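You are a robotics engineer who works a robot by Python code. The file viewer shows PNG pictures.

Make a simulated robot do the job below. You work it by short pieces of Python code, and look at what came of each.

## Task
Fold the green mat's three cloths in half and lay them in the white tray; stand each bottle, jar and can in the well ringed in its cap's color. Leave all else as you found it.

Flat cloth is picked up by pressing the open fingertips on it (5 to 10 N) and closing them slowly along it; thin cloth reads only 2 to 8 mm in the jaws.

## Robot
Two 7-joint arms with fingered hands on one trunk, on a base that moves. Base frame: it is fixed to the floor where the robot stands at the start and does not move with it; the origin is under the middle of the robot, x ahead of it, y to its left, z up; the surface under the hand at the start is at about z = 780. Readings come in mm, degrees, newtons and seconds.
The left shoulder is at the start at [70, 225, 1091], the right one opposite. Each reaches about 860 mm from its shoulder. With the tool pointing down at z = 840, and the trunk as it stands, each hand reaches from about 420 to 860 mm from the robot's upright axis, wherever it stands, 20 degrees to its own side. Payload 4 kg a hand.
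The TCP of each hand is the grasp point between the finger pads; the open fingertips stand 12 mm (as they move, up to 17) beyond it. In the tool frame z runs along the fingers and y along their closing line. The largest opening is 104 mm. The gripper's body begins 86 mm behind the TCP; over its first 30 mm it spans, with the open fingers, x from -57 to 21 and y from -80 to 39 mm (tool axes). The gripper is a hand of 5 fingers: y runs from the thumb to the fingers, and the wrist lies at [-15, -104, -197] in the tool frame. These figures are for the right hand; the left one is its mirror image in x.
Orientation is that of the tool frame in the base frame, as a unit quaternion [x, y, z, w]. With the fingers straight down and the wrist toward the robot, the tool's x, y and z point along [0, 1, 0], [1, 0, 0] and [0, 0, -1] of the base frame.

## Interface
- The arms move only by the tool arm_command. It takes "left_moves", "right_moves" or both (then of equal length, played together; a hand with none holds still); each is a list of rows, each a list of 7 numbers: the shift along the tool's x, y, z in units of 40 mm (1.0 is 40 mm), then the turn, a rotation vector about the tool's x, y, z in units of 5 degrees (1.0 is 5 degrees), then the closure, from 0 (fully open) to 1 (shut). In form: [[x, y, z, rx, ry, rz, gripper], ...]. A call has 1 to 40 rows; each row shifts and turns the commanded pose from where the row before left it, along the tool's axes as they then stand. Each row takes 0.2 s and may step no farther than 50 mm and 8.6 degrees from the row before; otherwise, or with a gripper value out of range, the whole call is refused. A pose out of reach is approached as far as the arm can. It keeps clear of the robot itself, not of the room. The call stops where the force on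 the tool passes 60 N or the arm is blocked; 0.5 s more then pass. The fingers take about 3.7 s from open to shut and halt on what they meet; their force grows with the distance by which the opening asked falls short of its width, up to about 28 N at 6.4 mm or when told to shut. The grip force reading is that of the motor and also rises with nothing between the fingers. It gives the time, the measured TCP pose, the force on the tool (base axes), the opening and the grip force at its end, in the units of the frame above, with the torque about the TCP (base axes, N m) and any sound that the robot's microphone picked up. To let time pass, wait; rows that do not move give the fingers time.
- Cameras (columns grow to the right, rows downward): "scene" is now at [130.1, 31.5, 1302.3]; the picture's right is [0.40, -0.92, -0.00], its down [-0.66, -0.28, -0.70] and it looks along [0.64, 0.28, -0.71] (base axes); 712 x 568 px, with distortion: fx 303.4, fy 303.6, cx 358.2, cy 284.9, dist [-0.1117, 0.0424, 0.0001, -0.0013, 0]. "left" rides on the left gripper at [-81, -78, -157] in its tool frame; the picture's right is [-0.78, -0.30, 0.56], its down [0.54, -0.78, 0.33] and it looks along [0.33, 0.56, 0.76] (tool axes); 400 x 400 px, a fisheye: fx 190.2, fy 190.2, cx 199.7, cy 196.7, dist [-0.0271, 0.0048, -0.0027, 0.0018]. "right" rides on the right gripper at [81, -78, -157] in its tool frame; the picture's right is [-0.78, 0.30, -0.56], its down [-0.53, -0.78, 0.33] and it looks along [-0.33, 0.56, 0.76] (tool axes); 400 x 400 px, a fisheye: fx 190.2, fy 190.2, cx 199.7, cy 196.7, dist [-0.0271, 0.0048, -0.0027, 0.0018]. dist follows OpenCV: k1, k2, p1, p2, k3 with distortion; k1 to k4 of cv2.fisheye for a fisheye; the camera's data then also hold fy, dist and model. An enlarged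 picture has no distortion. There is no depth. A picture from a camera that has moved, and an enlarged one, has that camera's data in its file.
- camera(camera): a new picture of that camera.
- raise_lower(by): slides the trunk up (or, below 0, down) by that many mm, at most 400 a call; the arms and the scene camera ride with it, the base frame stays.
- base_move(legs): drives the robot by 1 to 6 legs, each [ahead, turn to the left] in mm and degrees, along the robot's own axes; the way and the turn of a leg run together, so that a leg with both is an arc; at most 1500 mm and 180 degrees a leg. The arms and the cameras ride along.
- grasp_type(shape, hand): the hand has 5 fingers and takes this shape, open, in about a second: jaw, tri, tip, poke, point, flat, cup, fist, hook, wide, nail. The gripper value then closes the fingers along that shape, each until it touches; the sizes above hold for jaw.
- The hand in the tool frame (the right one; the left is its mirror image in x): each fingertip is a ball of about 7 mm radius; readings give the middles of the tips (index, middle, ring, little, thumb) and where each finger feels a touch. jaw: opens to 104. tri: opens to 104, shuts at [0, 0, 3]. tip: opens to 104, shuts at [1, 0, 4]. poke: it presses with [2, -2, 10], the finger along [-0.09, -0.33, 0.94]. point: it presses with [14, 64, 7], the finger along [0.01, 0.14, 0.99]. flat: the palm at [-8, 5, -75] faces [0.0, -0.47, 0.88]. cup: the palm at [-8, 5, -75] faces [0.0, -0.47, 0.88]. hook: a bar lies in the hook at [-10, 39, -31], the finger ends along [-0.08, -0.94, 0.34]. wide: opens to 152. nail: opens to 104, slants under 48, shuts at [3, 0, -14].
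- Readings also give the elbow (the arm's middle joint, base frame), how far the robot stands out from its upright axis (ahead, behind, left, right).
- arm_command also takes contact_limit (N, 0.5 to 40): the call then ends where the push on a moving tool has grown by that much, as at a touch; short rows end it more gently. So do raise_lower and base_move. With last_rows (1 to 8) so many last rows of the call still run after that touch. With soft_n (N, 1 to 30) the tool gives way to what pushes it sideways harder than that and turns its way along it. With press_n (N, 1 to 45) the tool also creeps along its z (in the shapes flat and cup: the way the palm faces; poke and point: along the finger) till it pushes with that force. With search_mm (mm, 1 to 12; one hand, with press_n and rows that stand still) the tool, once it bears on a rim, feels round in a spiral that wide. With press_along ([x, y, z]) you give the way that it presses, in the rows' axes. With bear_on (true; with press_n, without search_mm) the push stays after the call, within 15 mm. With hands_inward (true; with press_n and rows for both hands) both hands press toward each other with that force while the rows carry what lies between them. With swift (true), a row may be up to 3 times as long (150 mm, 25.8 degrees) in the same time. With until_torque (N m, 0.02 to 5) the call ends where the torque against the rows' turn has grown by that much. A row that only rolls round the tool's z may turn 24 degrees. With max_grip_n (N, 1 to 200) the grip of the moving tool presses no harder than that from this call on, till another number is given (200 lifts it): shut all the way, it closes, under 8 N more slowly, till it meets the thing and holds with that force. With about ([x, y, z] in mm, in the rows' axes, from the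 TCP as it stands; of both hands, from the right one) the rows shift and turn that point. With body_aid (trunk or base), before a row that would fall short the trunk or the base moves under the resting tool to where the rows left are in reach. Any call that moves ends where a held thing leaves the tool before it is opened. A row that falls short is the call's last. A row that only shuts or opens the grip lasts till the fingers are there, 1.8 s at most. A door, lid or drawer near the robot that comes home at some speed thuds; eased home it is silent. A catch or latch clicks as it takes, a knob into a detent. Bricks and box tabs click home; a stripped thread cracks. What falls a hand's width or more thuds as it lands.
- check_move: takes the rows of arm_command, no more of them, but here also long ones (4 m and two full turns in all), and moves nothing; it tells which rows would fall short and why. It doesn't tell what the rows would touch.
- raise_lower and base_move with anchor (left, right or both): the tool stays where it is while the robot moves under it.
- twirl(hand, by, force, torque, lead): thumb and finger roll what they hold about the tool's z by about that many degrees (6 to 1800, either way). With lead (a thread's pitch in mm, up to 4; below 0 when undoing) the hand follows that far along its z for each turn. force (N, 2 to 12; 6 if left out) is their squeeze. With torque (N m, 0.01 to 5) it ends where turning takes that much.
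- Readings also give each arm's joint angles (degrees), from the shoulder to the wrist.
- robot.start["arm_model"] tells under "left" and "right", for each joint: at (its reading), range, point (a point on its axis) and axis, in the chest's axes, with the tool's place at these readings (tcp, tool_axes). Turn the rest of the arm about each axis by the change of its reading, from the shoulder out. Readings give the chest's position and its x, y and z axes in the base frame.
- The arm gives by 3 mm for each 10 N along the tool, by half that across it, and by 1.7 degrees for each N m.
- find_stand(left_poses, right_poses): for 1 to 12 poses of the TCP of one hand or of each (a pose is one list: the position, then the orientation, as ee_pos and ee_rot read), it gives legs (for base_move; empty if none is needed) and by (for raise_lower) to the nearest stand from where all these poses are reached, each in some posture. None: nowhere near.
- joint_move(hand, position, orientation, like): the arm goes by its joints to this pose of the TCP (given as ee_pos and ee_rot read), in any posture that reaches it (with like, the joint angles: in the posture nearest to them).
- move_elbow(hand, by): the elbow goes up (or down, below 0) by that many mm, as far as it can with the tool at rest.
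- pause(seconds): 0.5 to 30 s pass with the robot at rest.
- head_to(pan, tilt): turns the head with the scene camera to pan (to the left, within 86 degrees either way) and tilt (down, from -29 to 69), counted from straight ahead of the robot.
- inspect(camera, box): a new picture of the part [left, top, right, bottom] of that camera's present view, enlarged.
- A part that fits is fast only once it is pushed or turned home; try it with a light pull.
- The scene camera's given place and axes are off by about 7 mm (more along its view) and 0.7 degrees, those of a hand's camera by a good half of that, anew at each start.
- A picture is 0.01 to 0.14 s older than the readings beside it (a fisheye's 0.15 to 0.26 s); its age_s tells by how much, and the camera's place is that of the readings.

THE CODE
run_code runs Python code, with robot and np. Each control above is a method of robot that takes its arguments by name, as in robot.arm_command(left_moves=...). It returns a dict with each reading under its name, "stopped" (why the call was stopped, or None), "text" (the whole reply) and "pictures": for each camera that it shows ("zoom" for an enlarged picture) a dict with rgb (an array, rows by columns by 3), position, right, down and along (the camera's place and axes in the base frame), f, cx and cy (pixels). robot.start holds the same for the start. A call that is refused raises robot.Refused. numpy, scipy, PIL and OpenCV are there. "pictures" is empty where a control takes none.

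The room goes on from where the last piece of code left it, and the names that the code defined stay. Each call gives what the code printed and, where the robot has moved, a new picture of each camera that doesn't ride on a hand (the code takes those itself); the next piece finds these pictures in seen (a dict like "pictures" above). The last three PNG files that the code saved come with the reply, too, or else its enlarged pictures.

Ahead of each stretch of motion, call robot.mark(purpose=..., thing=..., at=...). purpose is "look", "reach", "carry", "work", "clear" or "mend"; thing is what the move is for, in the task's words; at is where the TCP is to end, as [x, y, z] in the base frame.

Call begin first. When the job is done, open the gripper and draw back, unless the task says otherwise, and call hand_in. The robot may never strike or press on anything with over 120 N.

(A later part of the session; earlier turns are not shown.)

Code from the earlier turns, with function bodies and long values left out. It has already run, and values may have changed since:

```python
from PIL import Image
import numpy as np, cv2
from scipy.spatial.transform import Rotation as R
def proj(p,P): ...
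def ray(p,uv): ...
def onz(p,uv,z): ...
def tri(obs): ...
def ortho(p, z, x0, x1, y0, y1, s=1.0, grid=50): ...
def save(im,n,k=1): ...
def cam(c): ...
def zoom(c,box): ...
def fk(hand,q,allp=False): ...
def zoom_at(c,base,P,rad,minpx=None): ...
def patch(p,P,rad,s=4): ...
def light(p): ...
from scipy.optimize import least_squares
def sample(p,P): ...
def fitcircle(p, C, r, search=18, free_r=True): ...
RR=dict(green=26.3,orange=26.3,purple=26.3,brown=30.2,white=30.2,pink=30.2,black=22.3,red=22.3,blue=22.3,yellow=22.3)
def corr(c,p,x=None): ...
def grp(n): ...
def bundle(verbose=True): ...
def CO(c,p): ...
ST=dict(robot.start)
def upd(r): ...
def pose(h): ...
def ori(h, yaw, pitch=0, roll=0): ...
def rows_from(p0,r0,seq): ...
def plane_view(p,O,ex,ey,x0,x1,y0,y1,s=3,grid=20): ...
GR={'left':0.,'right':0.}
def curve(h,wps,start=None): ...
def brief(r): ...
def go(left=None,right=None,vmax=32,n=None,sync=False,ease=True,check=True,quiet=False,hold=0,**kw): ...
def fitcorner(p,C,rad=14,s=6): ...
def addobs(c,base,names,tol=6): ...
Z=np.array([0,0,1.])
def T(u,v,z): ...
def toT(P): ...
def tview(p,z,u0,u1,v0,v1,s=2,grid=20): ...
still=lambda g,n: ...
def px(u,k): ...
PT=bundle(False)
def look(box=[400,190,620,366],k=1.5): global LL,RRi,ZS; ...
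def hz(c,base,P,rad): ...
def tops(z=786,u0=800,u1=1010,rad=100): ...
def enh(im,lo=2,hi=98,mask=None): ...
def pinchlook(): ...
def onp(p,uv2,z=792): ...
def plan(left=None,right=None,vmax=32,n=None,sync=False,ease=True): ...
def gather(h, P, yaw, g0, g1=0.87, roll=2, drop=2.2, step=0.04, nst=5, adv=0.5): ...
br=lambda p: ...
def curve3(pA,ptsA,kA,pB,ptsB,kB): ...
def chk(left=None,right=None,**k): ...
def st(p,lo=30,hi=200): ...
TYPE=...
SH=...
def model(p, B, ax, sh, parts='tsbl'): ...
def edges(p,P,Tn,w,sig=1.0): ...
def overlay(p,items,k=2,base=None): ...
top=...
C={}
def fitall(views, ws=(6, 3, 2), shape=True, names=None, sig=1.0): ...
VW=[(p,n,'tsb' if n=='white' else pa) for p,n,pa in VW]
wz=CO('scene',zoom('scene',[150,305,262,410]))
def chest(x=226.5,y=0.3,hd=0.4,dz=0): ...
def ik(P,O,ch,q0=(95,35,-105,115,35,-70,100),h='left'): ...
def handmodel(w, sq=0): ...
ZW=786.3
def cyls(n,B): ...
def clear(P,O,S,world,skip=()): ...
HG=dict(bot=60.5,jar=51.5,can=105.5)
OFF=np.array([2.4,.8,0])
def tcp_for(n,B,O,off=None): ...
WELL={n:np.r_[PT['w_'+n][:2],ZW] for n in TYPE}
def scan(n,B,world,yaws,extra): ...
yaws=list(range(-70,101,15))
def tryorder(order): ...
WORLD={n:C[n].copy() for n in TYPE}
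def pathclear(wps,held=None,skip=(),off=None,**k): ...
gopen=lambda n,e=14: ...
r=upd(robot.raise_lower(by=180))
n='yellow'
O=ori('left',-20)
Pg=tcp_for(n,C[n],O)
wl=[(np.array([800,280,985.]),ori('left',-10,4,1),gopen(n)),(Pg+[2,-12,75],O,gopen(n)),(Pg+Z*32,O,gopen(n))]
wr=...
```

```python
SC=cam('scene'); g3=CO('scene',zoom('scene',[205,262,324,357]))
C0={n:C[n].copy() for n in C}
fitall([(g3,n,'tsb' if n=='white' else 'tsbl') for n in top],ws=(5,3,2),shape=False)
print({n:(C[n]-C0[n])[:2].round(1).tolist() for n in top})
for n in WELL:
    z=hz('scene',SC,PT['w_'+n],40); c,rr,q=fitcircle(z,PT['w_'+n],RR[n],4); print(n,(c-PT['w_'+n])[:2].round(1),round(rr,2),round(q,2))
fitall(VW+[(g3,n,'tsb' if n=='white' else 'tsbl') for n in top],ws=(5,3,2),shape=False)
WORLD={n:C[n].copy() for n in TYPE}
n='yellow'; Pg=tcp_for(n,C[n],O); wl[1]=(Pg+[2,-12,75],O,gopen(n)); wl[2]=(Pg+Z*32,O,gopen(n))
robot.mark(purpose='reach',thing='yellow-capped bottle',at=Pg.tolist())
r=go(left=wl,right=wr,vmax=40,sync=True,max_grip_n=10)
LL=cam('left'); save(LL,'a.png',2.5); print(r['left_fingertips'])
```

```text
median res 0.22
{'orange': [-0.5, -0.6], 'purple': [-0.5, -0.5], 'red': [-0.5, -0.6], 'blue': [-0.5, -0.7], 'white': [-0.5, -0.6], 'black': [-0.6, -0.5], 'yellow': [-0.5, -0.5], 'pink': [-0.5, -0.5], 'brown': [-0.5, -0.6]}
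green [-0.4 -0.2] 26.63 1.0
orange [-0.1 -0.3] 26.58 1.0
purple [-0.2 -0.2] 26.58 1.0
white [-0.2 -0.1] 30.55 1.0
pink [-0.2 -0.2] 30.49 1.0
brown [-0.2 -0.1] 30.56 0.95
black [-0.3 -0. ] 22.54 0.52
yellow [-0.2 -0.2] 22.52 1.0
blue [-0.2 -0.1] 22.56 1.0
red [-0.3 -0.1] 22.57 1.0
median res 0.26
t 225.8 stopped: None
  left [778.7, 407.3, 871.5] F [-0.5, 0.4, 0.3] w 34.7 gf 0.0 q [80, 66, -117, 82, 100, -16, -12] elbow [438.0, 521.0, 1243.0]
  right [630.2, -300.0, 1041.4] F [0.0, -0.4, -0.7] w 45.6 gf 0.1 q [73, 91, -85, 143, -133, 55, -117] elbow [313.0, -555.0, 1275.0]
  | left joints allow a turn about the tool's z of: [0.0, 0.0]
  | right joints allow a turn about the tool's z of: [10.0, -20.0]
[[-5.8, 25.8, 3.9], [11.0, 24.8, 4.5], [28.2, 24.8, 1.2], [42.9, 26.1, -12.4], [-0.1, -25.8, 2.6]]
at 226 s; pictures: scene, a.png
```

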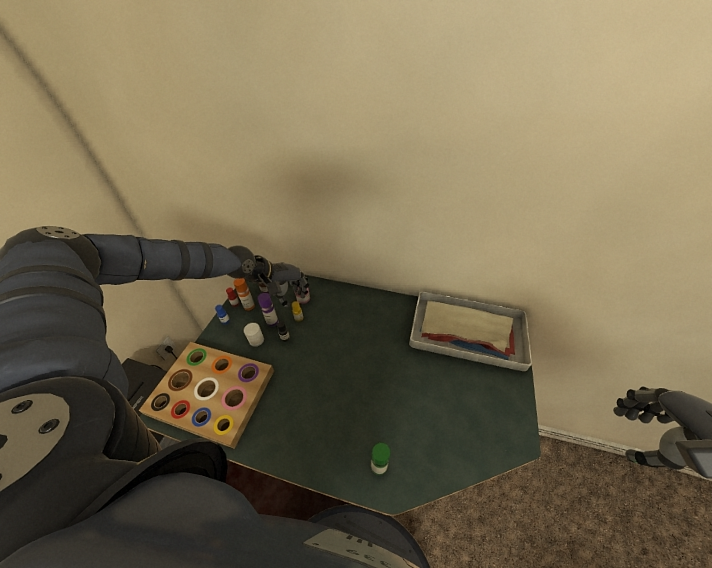

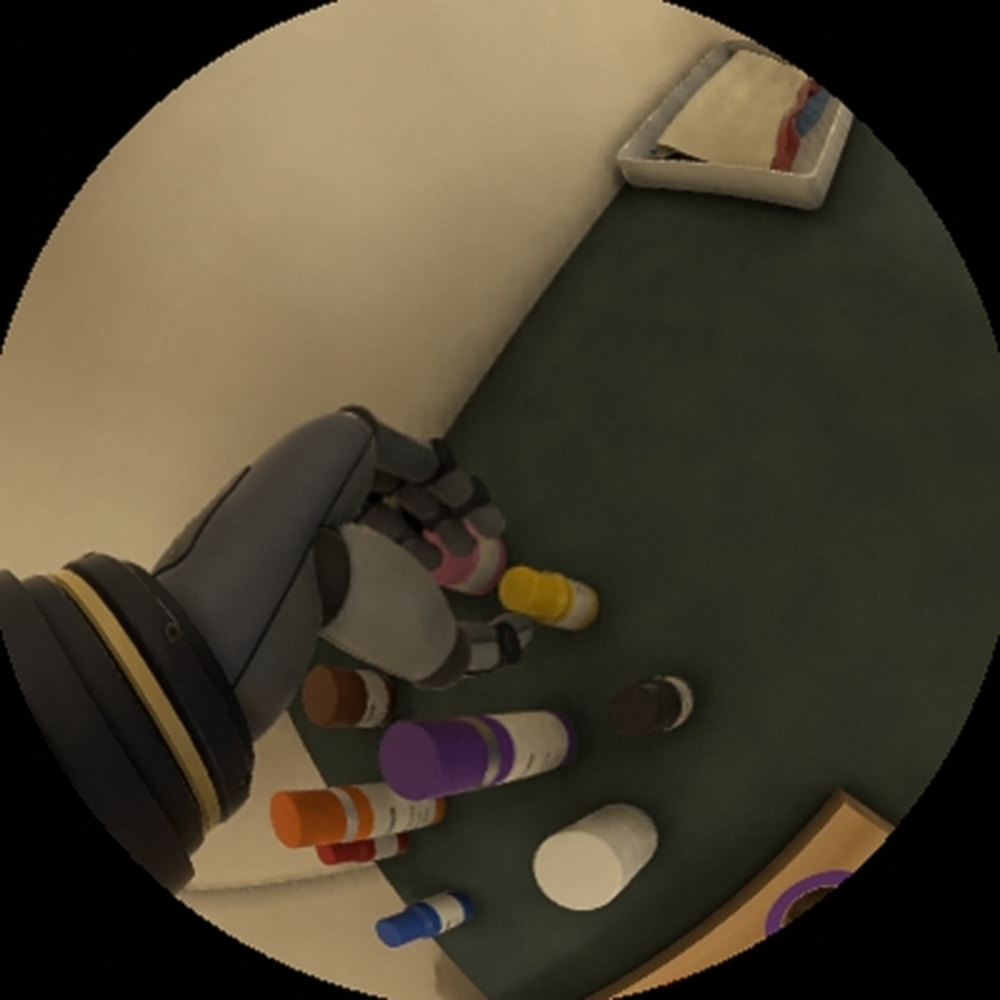

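```python
def zobj(c,base,n,B,m=1.35):
    p=CO(c,base); uv=proj(p,model(p,B,Z,SH[TYPE[n]])[0]); lo=uv.min(0);hi=uv.max(0); ce=(lo+hi)/2; H_,W_=p['rgb'].shape[:2]
    h=np.maximum((hi-lo)/2*m+3,[W_/12.5,H_/12.5]); 
    return CO(c,zoom(c,[max(0,ce[0]-h[0]),max(0,ce[1]-h[1]),min(W_,ce[0]+h[0]),min(H_,ce[1]+h[1])]))
C0={n:C[n].copy() for n in C}
HV=[(zobj('left',LL,n,C[n]),n,'tsb' if n=='white' else 'tsbl') for n in ('yellow','purple','black','white','brown','blue')]
fitall(HV,ws=(10,6,3),shape=False,sig=1.5)
print({n:(C[n]-C0[n])[:2].round(1).tolist() for _,n,_ in HV})
ims=[overlay(p,[(C[n],Z,SH[TYPE[n]],pa)],1.4) for p,n,pa in HV]
save(np.vstack([np.hstack(ims[:3]),np.hstack(ims[3:])]),'a.png')
```

```text
median res 0.45
{'yellow': [0.5, -1.1], 'purple': [0.4, -0.8], 'black': [-0.3, -1.3], 'white': [-0.1, -0.7], 'brown': [1.0, -0.3], 'blue': [0.5, 0.6]}
at 226 s; pictures: a.png
```

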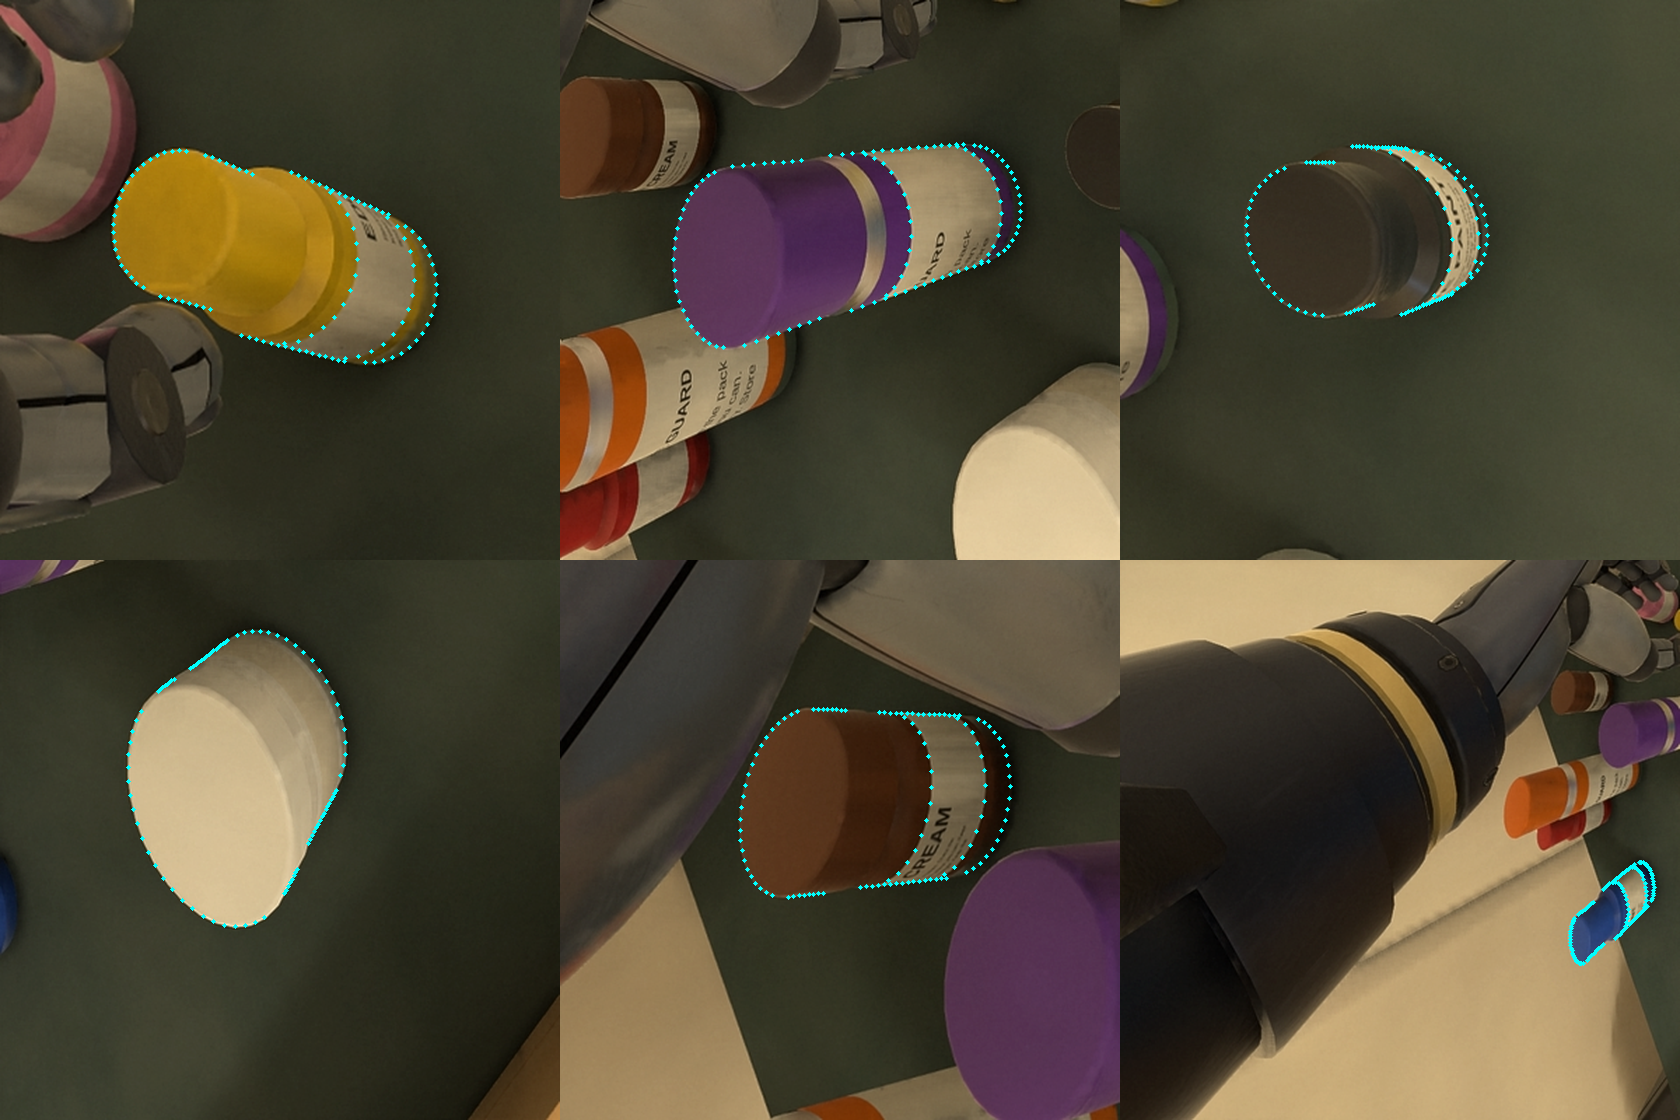

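```python
ggrip=lambda n,e=5:1-(2*SH[TYPE[n]]['rc']-e)/104
def fitpose(views,n,B,ax,ws=(10,6,3),zsig=.5,tsig=3.,sig=1.5):
    # 5 dof fit; priors on height (mm) and tilt (deg)
    sh=SH[TYPE[n]]; x=np.r_[B,np.degrees(ax[:2]/ax[2])]; x0=x.copy(); A=lambda x:np.r_[np.radians(x[3:]),1]/np.linalg.norm(np.r_[np.radians(x[3:]),1])
    for w in ws:
        E=[]
        for p,pa in views:
            sc_=p['f']/np.linalg.norm(p['position']-B)/5.   # px per 0.2 mm
            E.append((edges(p,*model(p,x[:3],A(x),sh,pa),max(2,w*sc_),max(1,sig*sc_)),sc_))
        def f(x):
            return np.concatenate([(((proj(p,model(p,x[:3],A(x),sh,pa)[0])-e)*nn).sum(1))[ok]/sc_ for (p,pa),((e,nn,ok),sc_) in zip(views,E)])
        def g(x):
            r_=f(x); s_=w/5; return np.r_[np.sign(r_)*s_*np.sqrt(np.log1p((r_/s_)**2)),2*(x[2]-x0[2])/zsig,2*(x[3:]-x0[3:])/tsig]
        x=least_squares(g,x).x
    return x[:3],A(x),float(np.median(np.abs(f(x))))
def held(n,B,ax=Z,show='a.png',**k):
    L=cam('left'); S_=cam('scene'); pa='sb' if n=='white' else 'sbl'
    V_=[(zobj('left',L,n,B,1.6),'t'+pa),(zobj('scene',S_,n,B,1.6),pa)]
    B2,a2,res=fitpose(V_,n,B,ax,**k); P,O=pose('left')
    print('base',B2.round(1),'tilt',np.degrees(a2[:2]).round(1),'res',round(res,2),'| in tool',O.inv().apply(B2-P).round(1),np.degrees(O.inv().apply(-a2)[:2]).round(1))
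    ims=[overlay(p,[(B2,a2,SH[TYPE[n]],pa)],800/p['rgb'].shape[0]) for p,pa in V_]; save(np.hstack([i[:799] for i in ims]),show)
    return B2,a2,L,S_
def grasp(n,O,e=5):
    Pg=tcp_for(n,C[n],O); r=go(left=[(Pg,O,GR['left'])],vmax=16,quiet=True)
    if r['stopped']: brief(r); return r
    r=upd(robot.arm_command(left_moves=still(ggrip(n,e),2))); GR['left']=ggrip(n,e); brief(r); print(r['left_fingertips'],'aim',Pg.round(1)); return r
n='yellow'; r=grasp(n,O)
B,ax,LL,SC=held(n,C[n])
```

```text
t 227.9 stopped: None
  left [778.6, 407.3, 841.0] F [0.4, 0.6, 0.9] w 15.6 gf 0.1 q [72, 64, -112, 77, 108, -15, -21] elbow [445.0, 515.0, 1221.0]
  right [630.0, -300.0, 1041.5] F [1.3, 0.9, -0.3] w 45.6 gf 0.0 q [73, 91, -85, 143, -133, 55, -117] elbow [313.0, -555.0, 1275.0]
  | left_mean force: [0.53, 0.61, 0.72]
  | left_touch: [-, -, -, -, [2.1, -10.3, 2.5]]
  | right_mean force: [1.43, 0.92, -0.3]
  | left joints allow a turn about the tool's z of: [0.0, 0.0]
[[-6.8, 14.7, 4.4], [11.0, 15.3, 3.0], [28.0, 16.5, 0.7], [42.9, 16.6, -12.4], [0.0, -16.9, 3.1]] aim [779.4 407.6 840.8]
base [780.2 409.5 781.2] tilt [0.2 0.5] res 0.88 | in tool [ 2.7  0.8 59.8] [-0.5  0. ]
at 228 s; pictures: scene, a.png
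```

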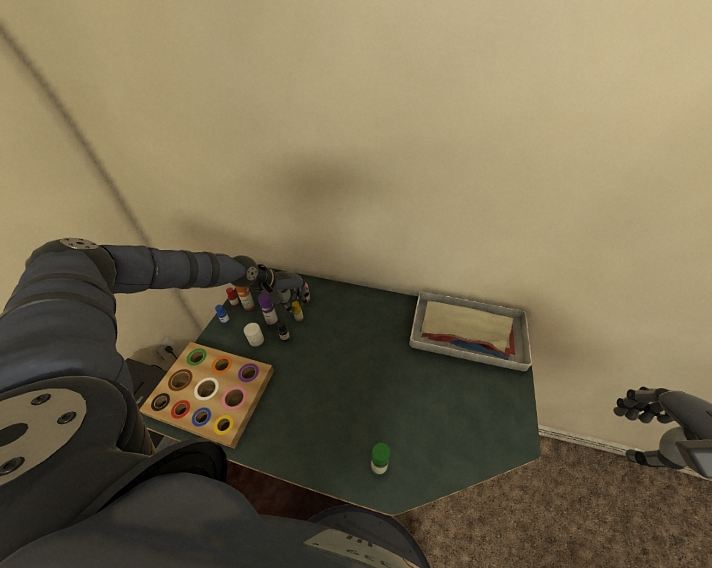

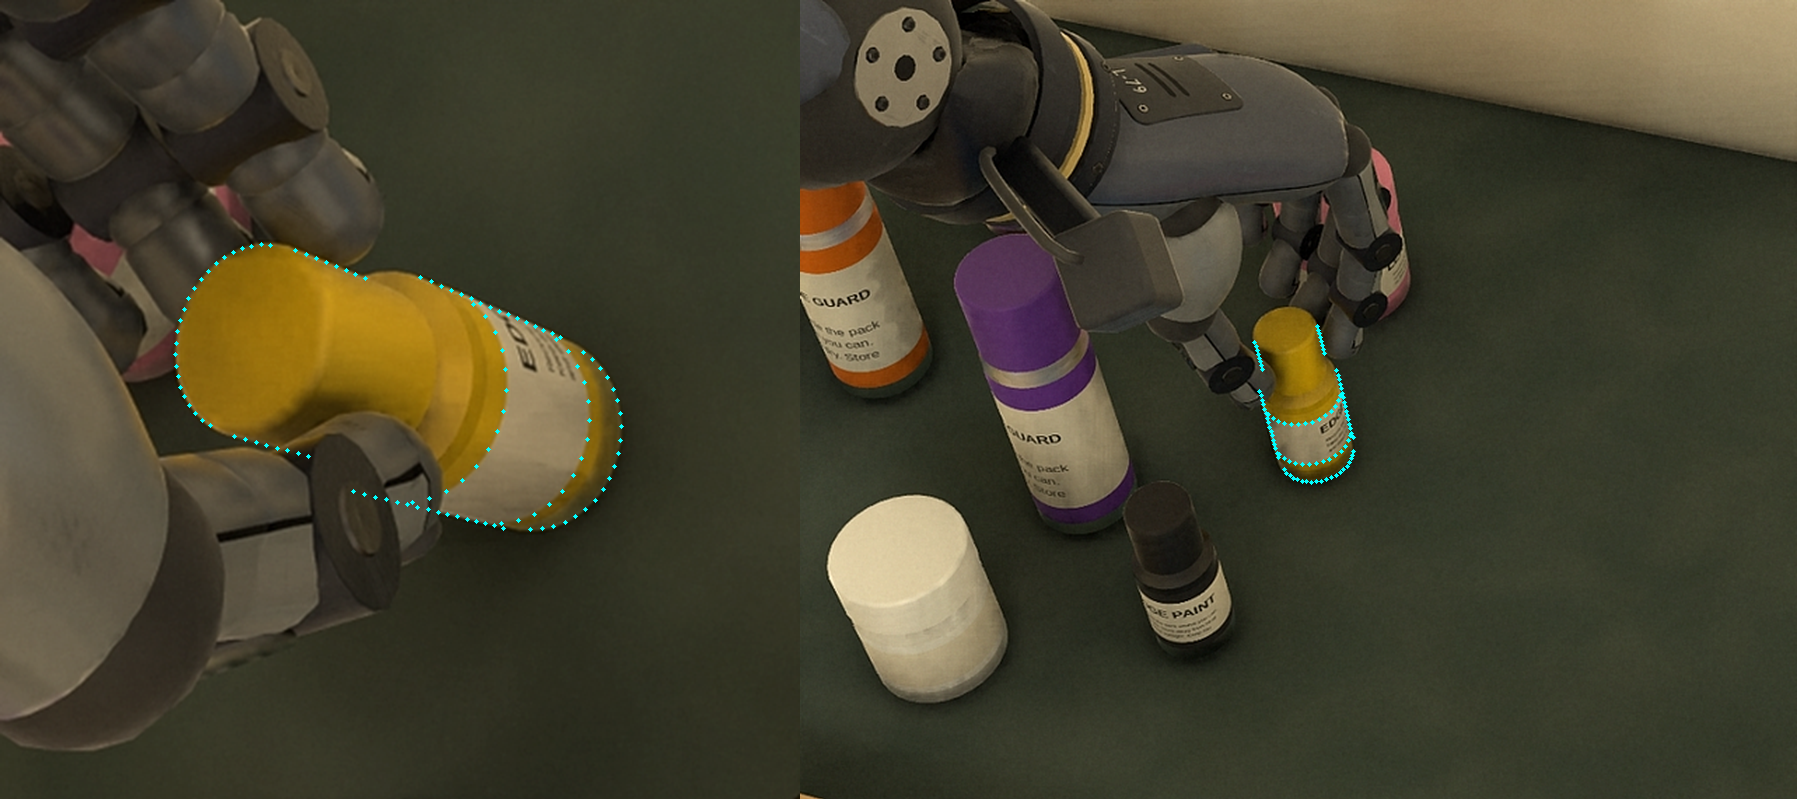

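```python
r=upd(robot.arm_command(left_moves=still(1,1),max_grip_n=10)); GR['left']=1.; brief(r); print(r['left_fingertips'])
B,ax,LL,SC=held(n,C[n])
```

```text
t 228.9 stopped: None
  left [778.6, 407.4, 840.8] F [-0.4, -0.1, 0.2] w 13.9 gf 10.1 q [72, 64, -112, 77, 108, -15, -21] elbow [445.0, 515.0, 1221.0]
  right [630.1, -300.0, 1041.5] F [1.4, 0.9, -0.3] w 45.6 gf 0.2 q [73, 91, -85, 143, -133, 55, -117] elbow [313.0, -555.0, 1275.0]
  | left_mean force: [0.13, 0.22, 0.7]
  | left_touch: [[-4.0, 9.9, 4.1], [8.1, 10.4, 4.3], -, -, [1.3, -8.9, 2.5]]
  | right_mean force: [1.4, 0.93, -0.29]
  | left joints allow a turn about the tool's z of: [0.0, 0.0]
[[-7.3, 13.4, 3.3], [11.0, 15.3, 3.0], [27.6, 9.2, -0.2], [41.9, 10.6, -12.1], [0.1, -14.3, 2.6]]
base [779.9 409.6 781.1] tilt [2.9 0.4] res 0.88 | in tool [ 2.6  0.5 59.7] [-1.3 -2.5]
at 229 s; pictures: scene, a.png
```

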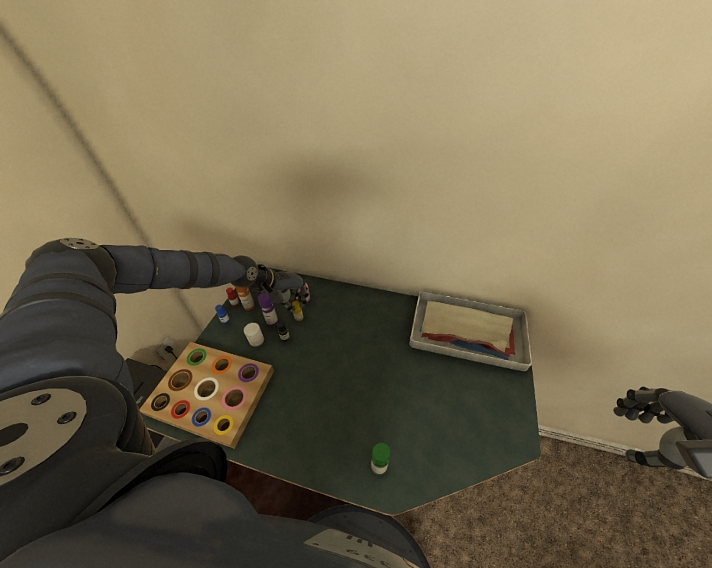

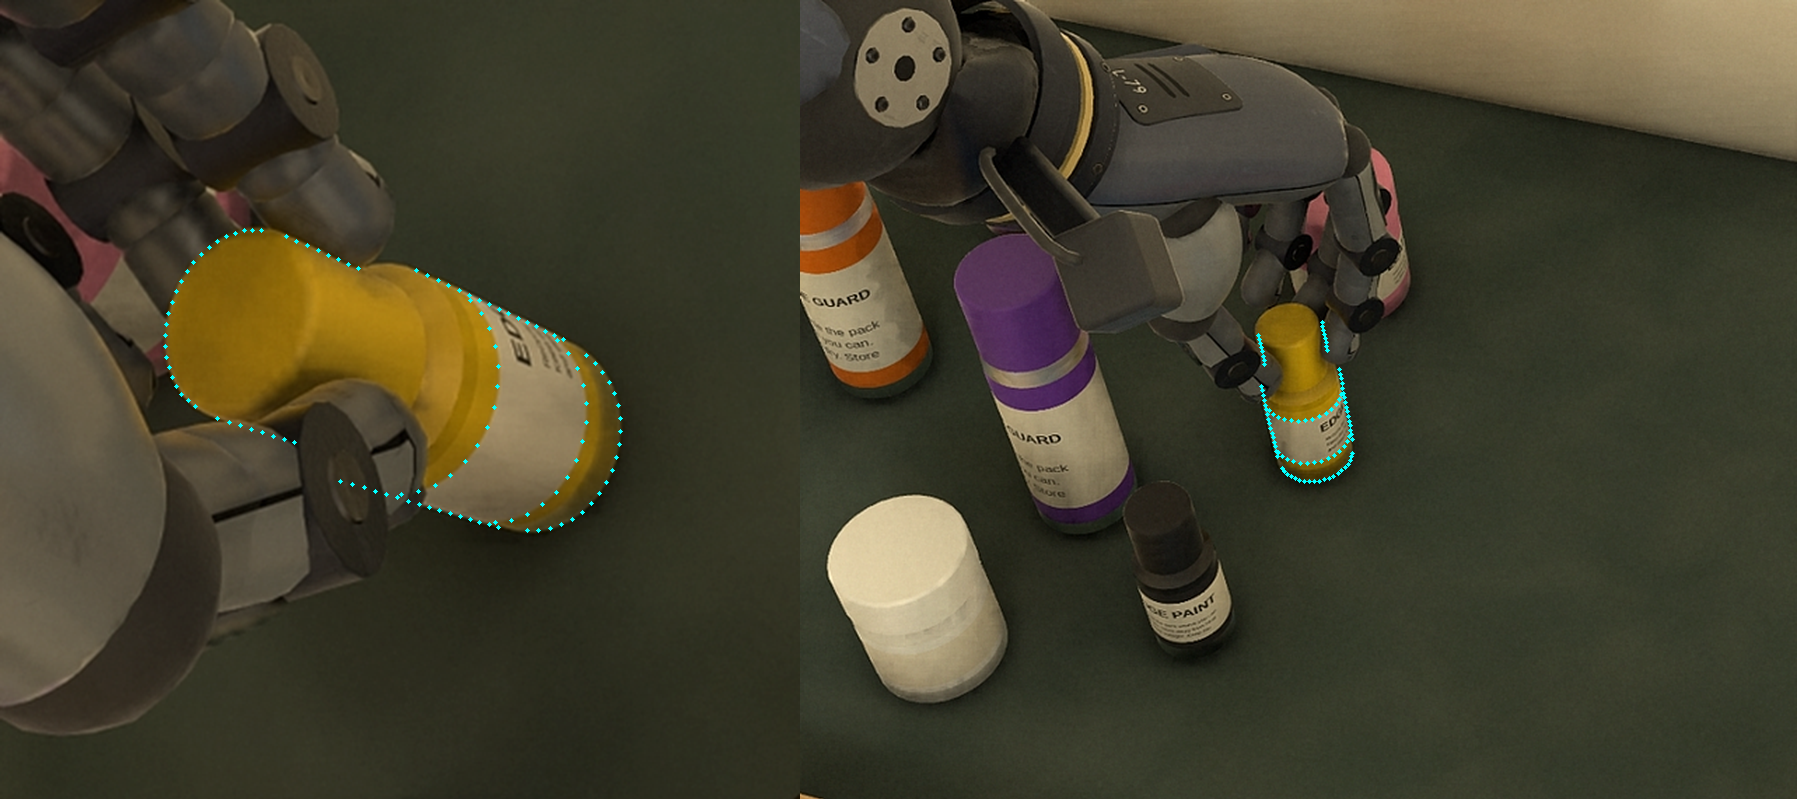

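```python
def intool(B,ax):
    P,O=pose('left'); return O.inv().apply(B-P),O.inv().apply(ax)
def upright(yaw,at):
    O=ori('left',yaw); a=O.apply(at); return R.from_rotvec(np.cross(a,Z))*O
ZR=810.3
def wellfit(n,L,S_):
    out={}
    for c,base in(('left',L),('scene',S_)):
        z=hz(c,base,PT['w_'+n],RR[n]+8); cc_,rr,q=fitcircle(z,PT['w_'+n],RR[n]+(.25 if c=='scene' else 0),3); out[c]=cc_; print('well',c,(cc_-PT['w_'+n])[:2].round(2),round(rr,2),round(q,2))
    return out
bt,at=intool(B,ax); Op=upright(-40,at); Ph=PT['w_'+n]+Z*6-Op.apply(bt); P0,O0=pose('left')
wl=[(P0+[0,-3,30],O0,1),(np.array([720,362,925.]),ori('left',-24),1),(np.array([540,360,935.]),ori('left',-35),1),(Ph+[10,-3,28],Op,1),(Ph,Op,1)]
print(pathclear(wl,held=n),chk(left=wl,vmax=38))
robot.mark(purpose='carry',thing='yellow-capped bottle',at=(Ph-Z*30).tolist())
r=go(left=wl,vmax=38)
P,O=pose('left'); B,ax,LL,SC=held(n,P+O.apply(bt),O.apply(at)); wf=wellfit(n,LL,SC); print('off',(B-PT['w_'+n]).round(2))
```

```text
(np.float64(24.3), 'purple', 0, 'hand') (17, 'every row is in reach\nleft fingertips at the last pose, as now bent (base frame): [[430.0, 380.0, 873.0], [443.0, 392.0, 873.0], [449.0, 409.0, 877.0], [459.0, 419.0, 889.0], [414.0, 403.0, 873.0]]')
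t 233.4 stopped: None
  left [424.4, 393.9, 876.4] F [0.6, 0.2, 0.0] w 12.6 gf 10.3 q [96, 130, -139, 121, 110, -31, -77] elbow [97.0, 488.0, 1244.0]
  right [630.0, -300.0, 1041.5] F [-0.1, -1.9, -2.5] w 45.6 gf 0.1 q [73, 91, -85, 143, -133, 54, -117] elbow [313.0, -554.9, 1276.0]
  | left_touch: [[-2.7, 10.8, 4.5], [8.0, 9.7, 3.8], -, -, [0.9, -9.1, 2.7]]
  | left joints allow a turn about the tool's z of: [210.0, -10.0]
base [429.2 393.9 818.1] tilt [-1.8  1.2] res 0.89 | in tool [ 2.2  0.9 58.4] [-0.7 -0.5]
well left [-0.37 -0.21] 22.53 0.79
well scene [-0.25 -0.13] 22.49 0.8
off [0.09 3.57 7.81]
at 233 s; pictures: scene, a.png
```

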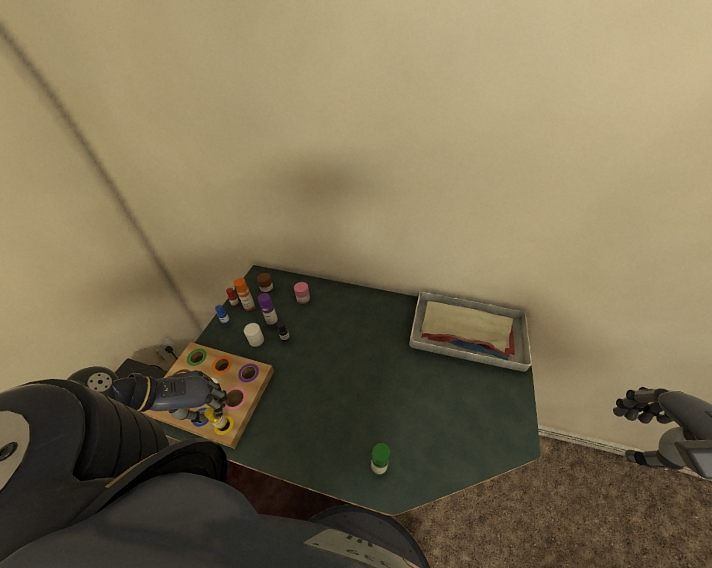

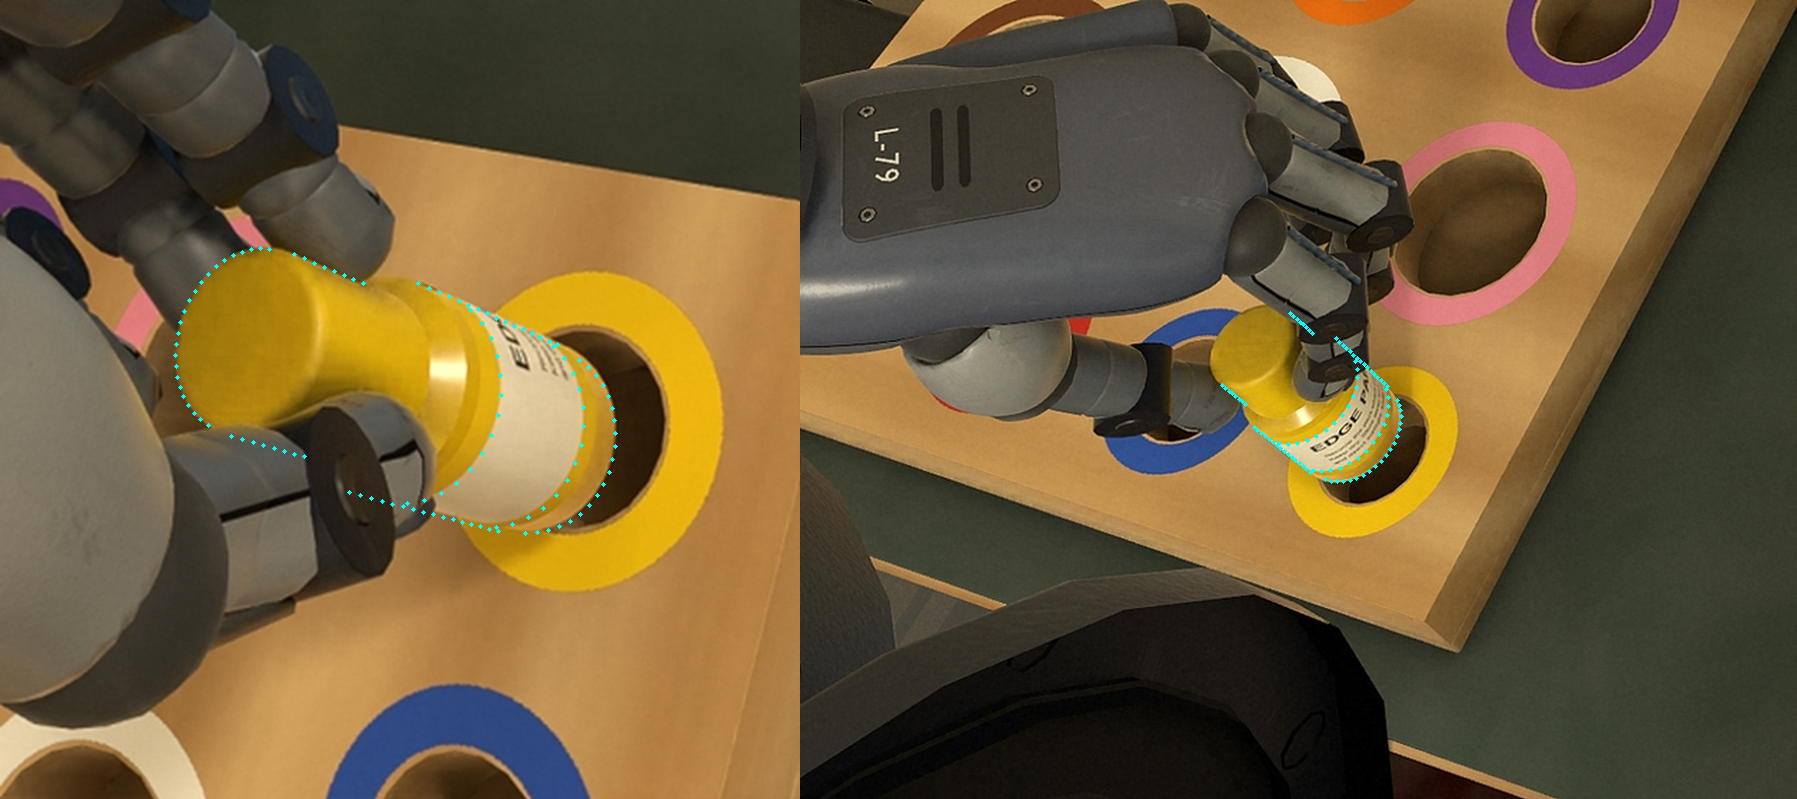

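```python
print(ST['left_fingertips'])
zl=zobj('left',LL,n,B,1.4); zs=zobj('scene',SC,n,B,1.4)
for nm,V_ in(('left',[(zl,'tsbl')]),('scene',[(zs,'tsbl')]),('both',[(zl,'tsbl'),(zs,'tsbl')])):
    for z0 in(815,816.5,818,819.5):
        b_,a_,res=fitpose(V_,n,np.r_[B[0],B[1]-(z0-B[2])*.55,z0],ax,ws=(6,3,2),zsig=.01); print(nm,b_.round(2),np.degrees(a_[:2]).round(1),round(res,2))
    b_,a_,res=fitpose(V_,n,B,ax,ws=(6,3,2),zsig=10); print(nm,'free',b_.round(2),np.degrees(a_[:2]).round(1),round(res,2))
zw=hz('left',LL,PT['w_pink'],38); save(ortho(hz('scene',SC,PT['w_pink'],38),786.3,460,520,380,440,12,10),'b.png')
```

```text
[[-6.0, 13.2, 3.8], [11.1, 14.2, 3.4], [27.6, 9.2, -0.2], [41.9, 10.6, -12.1], [-0.5, -14.2, 2.9]]
left [429.62 395.82 815.  ] [-1.4  0.4] 1.34
left [429.53 394.65 816.5 ] [-0.7  0.5] 0.39
left [429.59 393.35 818.  ] [-2.1  1.7] 0.33
left [428.69 393.25 819.5 ] [-1.9  1.8] 0.3
left free [430.13 393.44 816.82] [-1.5  1.7] 0.29
scene [429.48 395.6  815.  ] [-1.7  1.8] 0.54
scene [429.33 394.8  816.5 ] [-1.8  1.6] 0.56
scene [429.15 394.02 818.  ] [-1.8  1.5] 0.57
scene [428.98 393.21 819.5 ] [-1.8  1.3] 0.29
scene free [429.35 394.92 816.28] [-1.8  1.6] 0.52
both [429.52 395.59 815.  ] [-1.8  1.8] 0.54
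both [429.31 394.77 816.5 ] [-1.7  1.7] 0.54
both [429.15 394.05 818.  ] [-1.7  1.1] 0.67
both [428.92 393.25 819.5 ] [-1.7  1.2] 0.75
both free [429.05 393.42 818.84] [-1.8  1.5] 0.5
at 233 s; pictures: b.png
```

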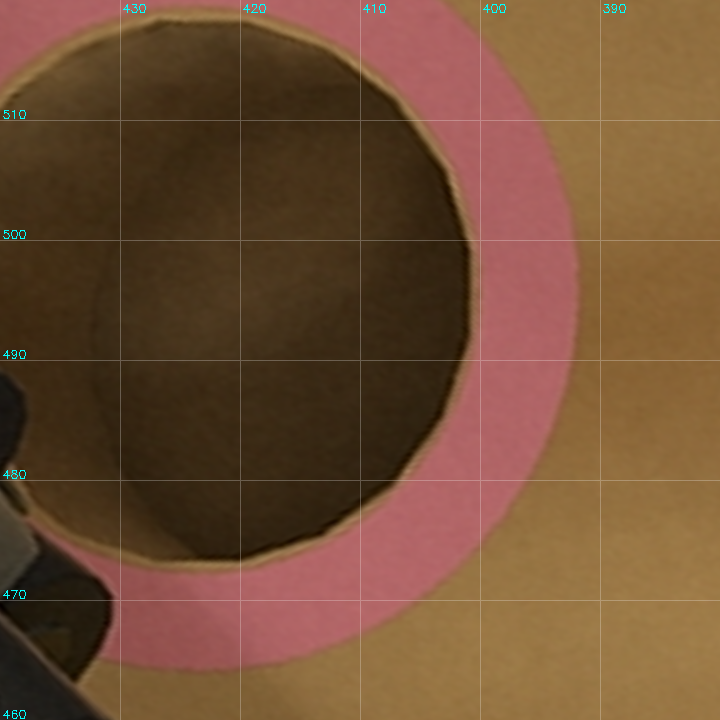

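```python
ZW=785.3; WELL={k:np.r_[PT['w_'+k][:2],ZW] for k in TYPE}
def insert(n,B,ax,W,end=.3,lim=6,gap=2.5):
    P,O=pose('left'); Rr=R.from_rotvec(np.cross(ax,Z)); O2=Rr*O; arm=Rr.apply(P-B); g=GR['left']
    z1=min(B[2],max(ZR+gap,B[2]-2)); d=np.linalg.norm(W[:2]-B[:2])
    seq=[(np.r_[W[:2],z1]+arm,O2,g)]
    if d>1.5: seq.append((np.r_[W[:2],max(ZR+1,z1-2)]+arm,O2,g))
    z0=seq[-1][0][2]-arm[2]; k=int(np.ceil((z0-ZW-end)/5))
    seq+=[(np.r_[W[:2],z]+arm,O2,g) for z in np.linspace(z0,ZW+end,k+1)[1:]]
    r=upd(robot.arm_command(left_moves=rows_from(P,O,seq),contact_limit=lim)); brief(r)
    print('base z now',round(pose('left')[0][2]-arm[2],1)); return r,arm
r,arm=insert(n,np.array([429.4,394.8,816.3]),ax,np.array([428.8,390.15,0]))
B,ax,LL,SC=held(n,pose('left')[0]-arm,Z,zsig=2)
```

```text
t 236.0 stopped: stopped in row 8 (left hand): the force on the tool changed by as much as was asked; the commanded pose now lies on the row's line, as far along as the tool got
  left [426.0, 388.0, 848.7] F [-0.6, -0.5, 1.3] w 11.9 gf 9.7 q [97, 124, -146, 119, 106, -25, -73] elbow [121.0, 504.0, 1240.0]
  right [629.4, -300.6, 1042.4] F [0.7, -1.3, -0.2] w 45.6 gf 0.1 q [73, 91, -85, 143, -133, 54, -117] elbow [311.0, -555.0, 1276.0]
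  | left_touch: [[-2.7, 9.0, 3.2], [9.2, 10.3, 4.6], -, -, [0.5, -9.4, 3.3]]
  | left joints allow a turn about the tool's z of: [220.0, -10.0]
  | stopped in row 8 (left hand): the force on the tool changed by as much as was asked; the commanded pose now lies on the row's line, as far along as the tool got
base z now 788.5
base [428.8 391.1 790.5] tilt [ 0.1 -1.9] res 0.51 | in tool [ 3.3 -0.3 58.2] [ 0.6 -1.7]
at 236 s; pictures: scene, a.png
```

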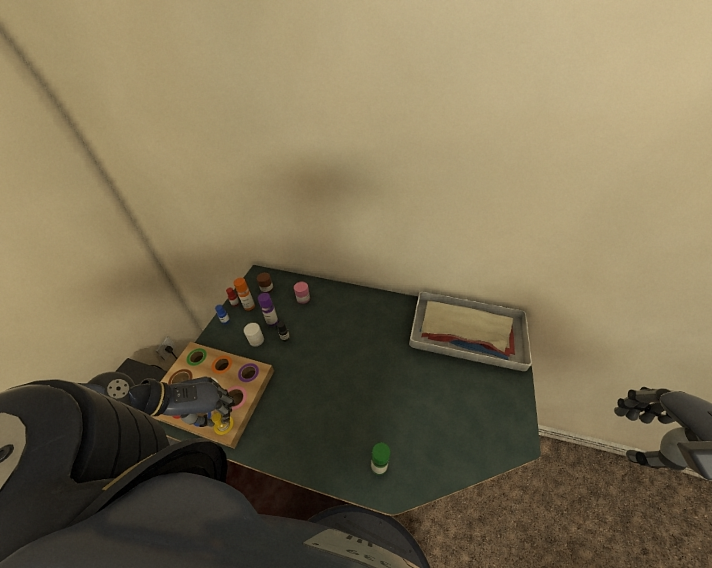

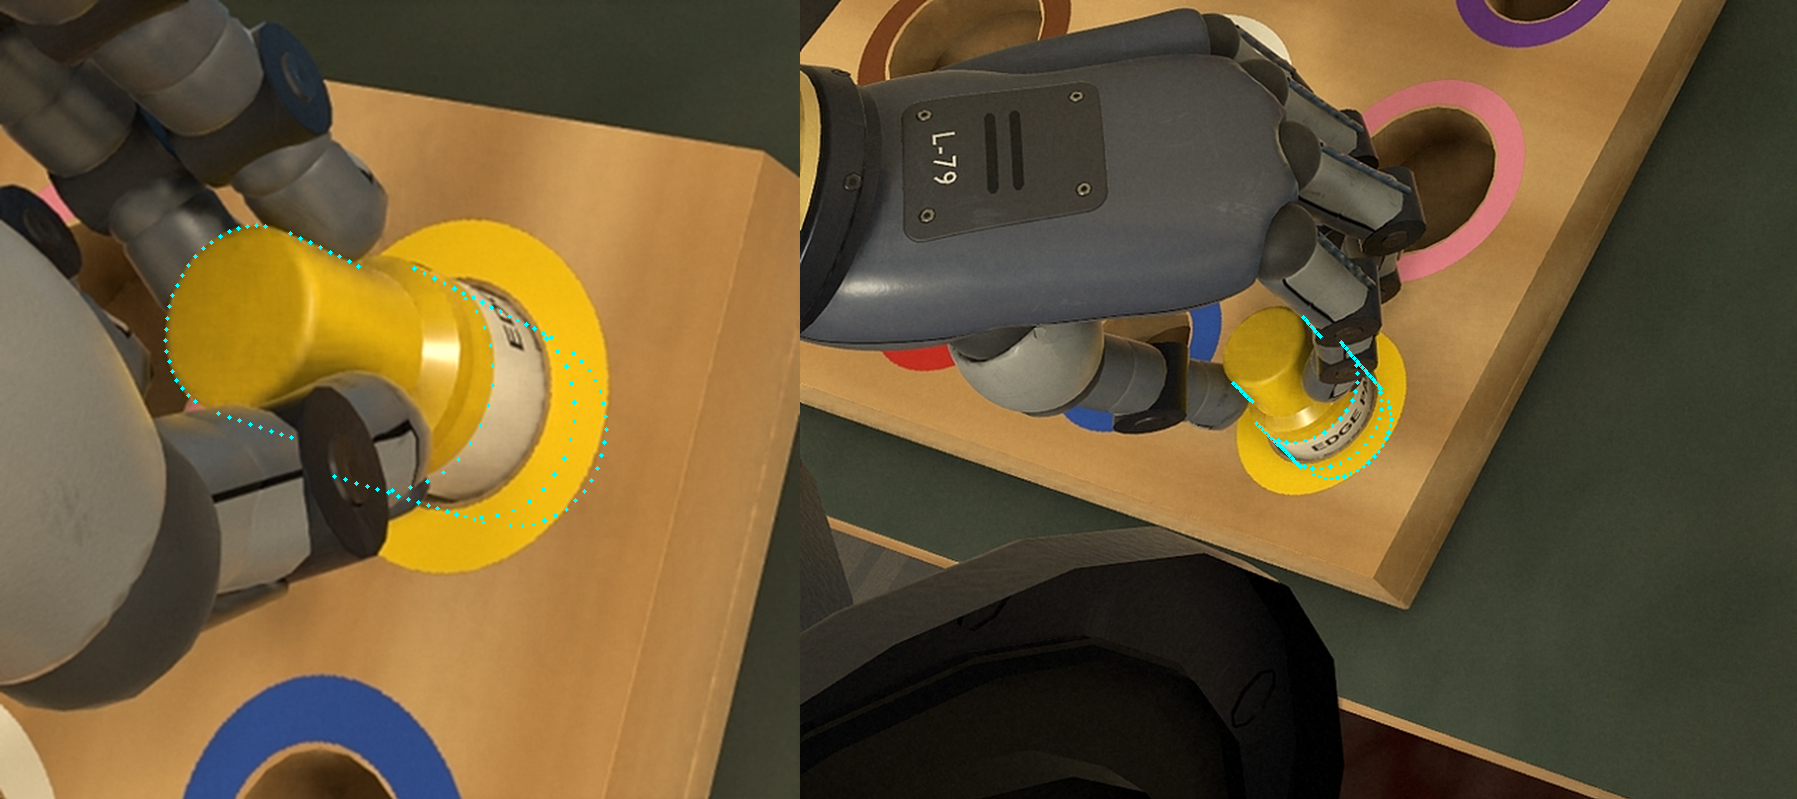

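```python
def floorview(p,n,zs=(785.3,790.3),r_=None):
    W=PT['w_'+n]; rh=RR[n]-8.3; out=[]
    for z in zs:
        im=np.clip(patch(p,np.r_[W[:2],z],rh+6,9).astype(float)*2.6,0,255).astype(np.uint8); c=im.shape[0]/2
        for a_ in np.linspace(0,2*np.pi,60,endpoint=False): cv2.circle(im,(int(c+9*rh*np.cos(a_)),int(c+9*rh*np.sin(a_))),1,(0,255,255),-1)
        out.append(cv2.resize(im,(420,420)))
    return np.vstack(out)
save(np.hstack([floorview(hz('left',LL,PT['w_blue'],24),'blue'),floorview(wz,'yellow'),floorview(wz,'pink'),floorview(wz,'purple')]),'a.png')
```

```text
at 236 s; pictures: a.png
```

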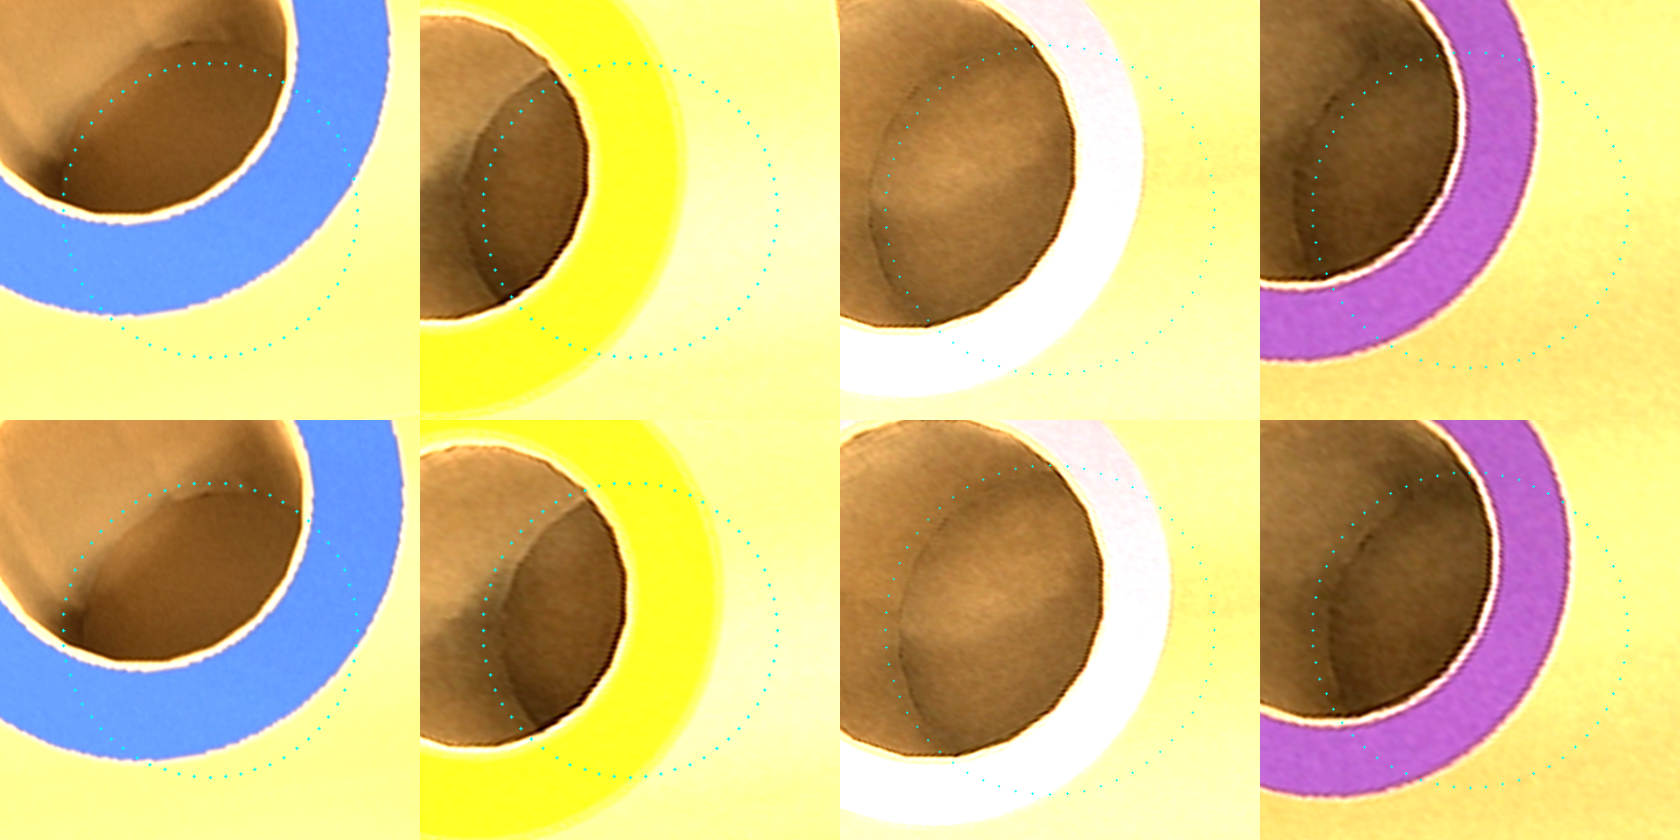

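```python
ZW=788.3; WELL={k:np.r_[PT['w_'+k][:2],ZW] for k in TYPE}
OFF=np.array([3.,2.4,0]); WC=dict(bot=13.9,jar=38.5,can=28.5)
gopen=lambda n,e=16:1-(WC[TYPE[n]]+e)/104
NAME={k:k+'-capped '+dict(bot='bottle',jar='jar',can='can')[TYPE[k]] for k in TYPE}
def release(n,e=13):
    P,O=pose('left'); robot.mark(purpose='clear',thing=NAME[n],at=(P+Z*35).tolist())
    g=gopen(n,e); r=upd(robot.arm_command(left_moves=still(g,1))); GR['left']=g; WORLD[n]=WELL[n].copy(); print('released',r['stopped'],r['left_width'],r.get('left_touch')); return P,O,g
def reach(n,yaw,via,up=32,vmax=40):
    O=ori('left',yaw); Pg=tcp_for(n,C[n],O); wl=via+[(Pg+Z*up,O,gopen(n))]
    pc=pathclear(wl); print('clear',pc); assert pc[0]>1
    robot.mark(purpose='reach',thing=NAME[n],at=Pg.tolist()); r=go(left=wl,vmax=vmax)
    L=cam('left'); c0=C[n].copy(); v=[(zobj('left',L,n,C[n]),n,'tsb' if n=='white' else 'tsbl')]; fitall(v,ws=(10,6,3),shape=False,sig=1.5); print('moved by',(C[n]-c0).round(1)); WORLD[n]=C[n].copy()
    save(np.hstack([np.array(Image.fromarray(L['rgb']).resize((800,800),Image.LANCZOS)),overlay(v[0][0],[(C[n],Z,SH[TYPE[n]],v[0][2])],2)]),'a.png'); return O
WORLD.update({k:C[k].copy() for k in TYPE if k!='yellow'})
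P,O,g=release('yellow'); n='pink'
O=reach(n,-10,[(P+Z*30,O,g),(np.array([520,372,925.]),ori('left',-33),.62),(np.array([740,375,935.]),ori('left',-16),gopen(n)),(np.array([842,428,905.]),ori('left',-10),gopen(n))])
```

```text
released None 25.5 None
clear (np.float64(2.8), 'yellow', 0, 'hand')
t 242.6 stopped: None
  left [851.3, 435.9, 864.6] F [-0.7, -0.1, 0.1] w 53.0 gf 0.1 q [74, 56, -108, 61, 109, -21, -14] elbow [486.0, 488.0, 1215.0]
  right [629.7, -300.3, 1042.4] F [-0.2, 0.8, 1.0] w 45.6 gf 0.1 q [73, 91, -85, 143, -133, 54, -117] elbow [311.0, -555.0, 1276.0]
  | left joints allow a turn about the tool's z of: [0.0, 0.0]
median res 0.64
moved by [ 1.5 -1.2  0. ]
at 243 s; pictures: scene, a.png
```

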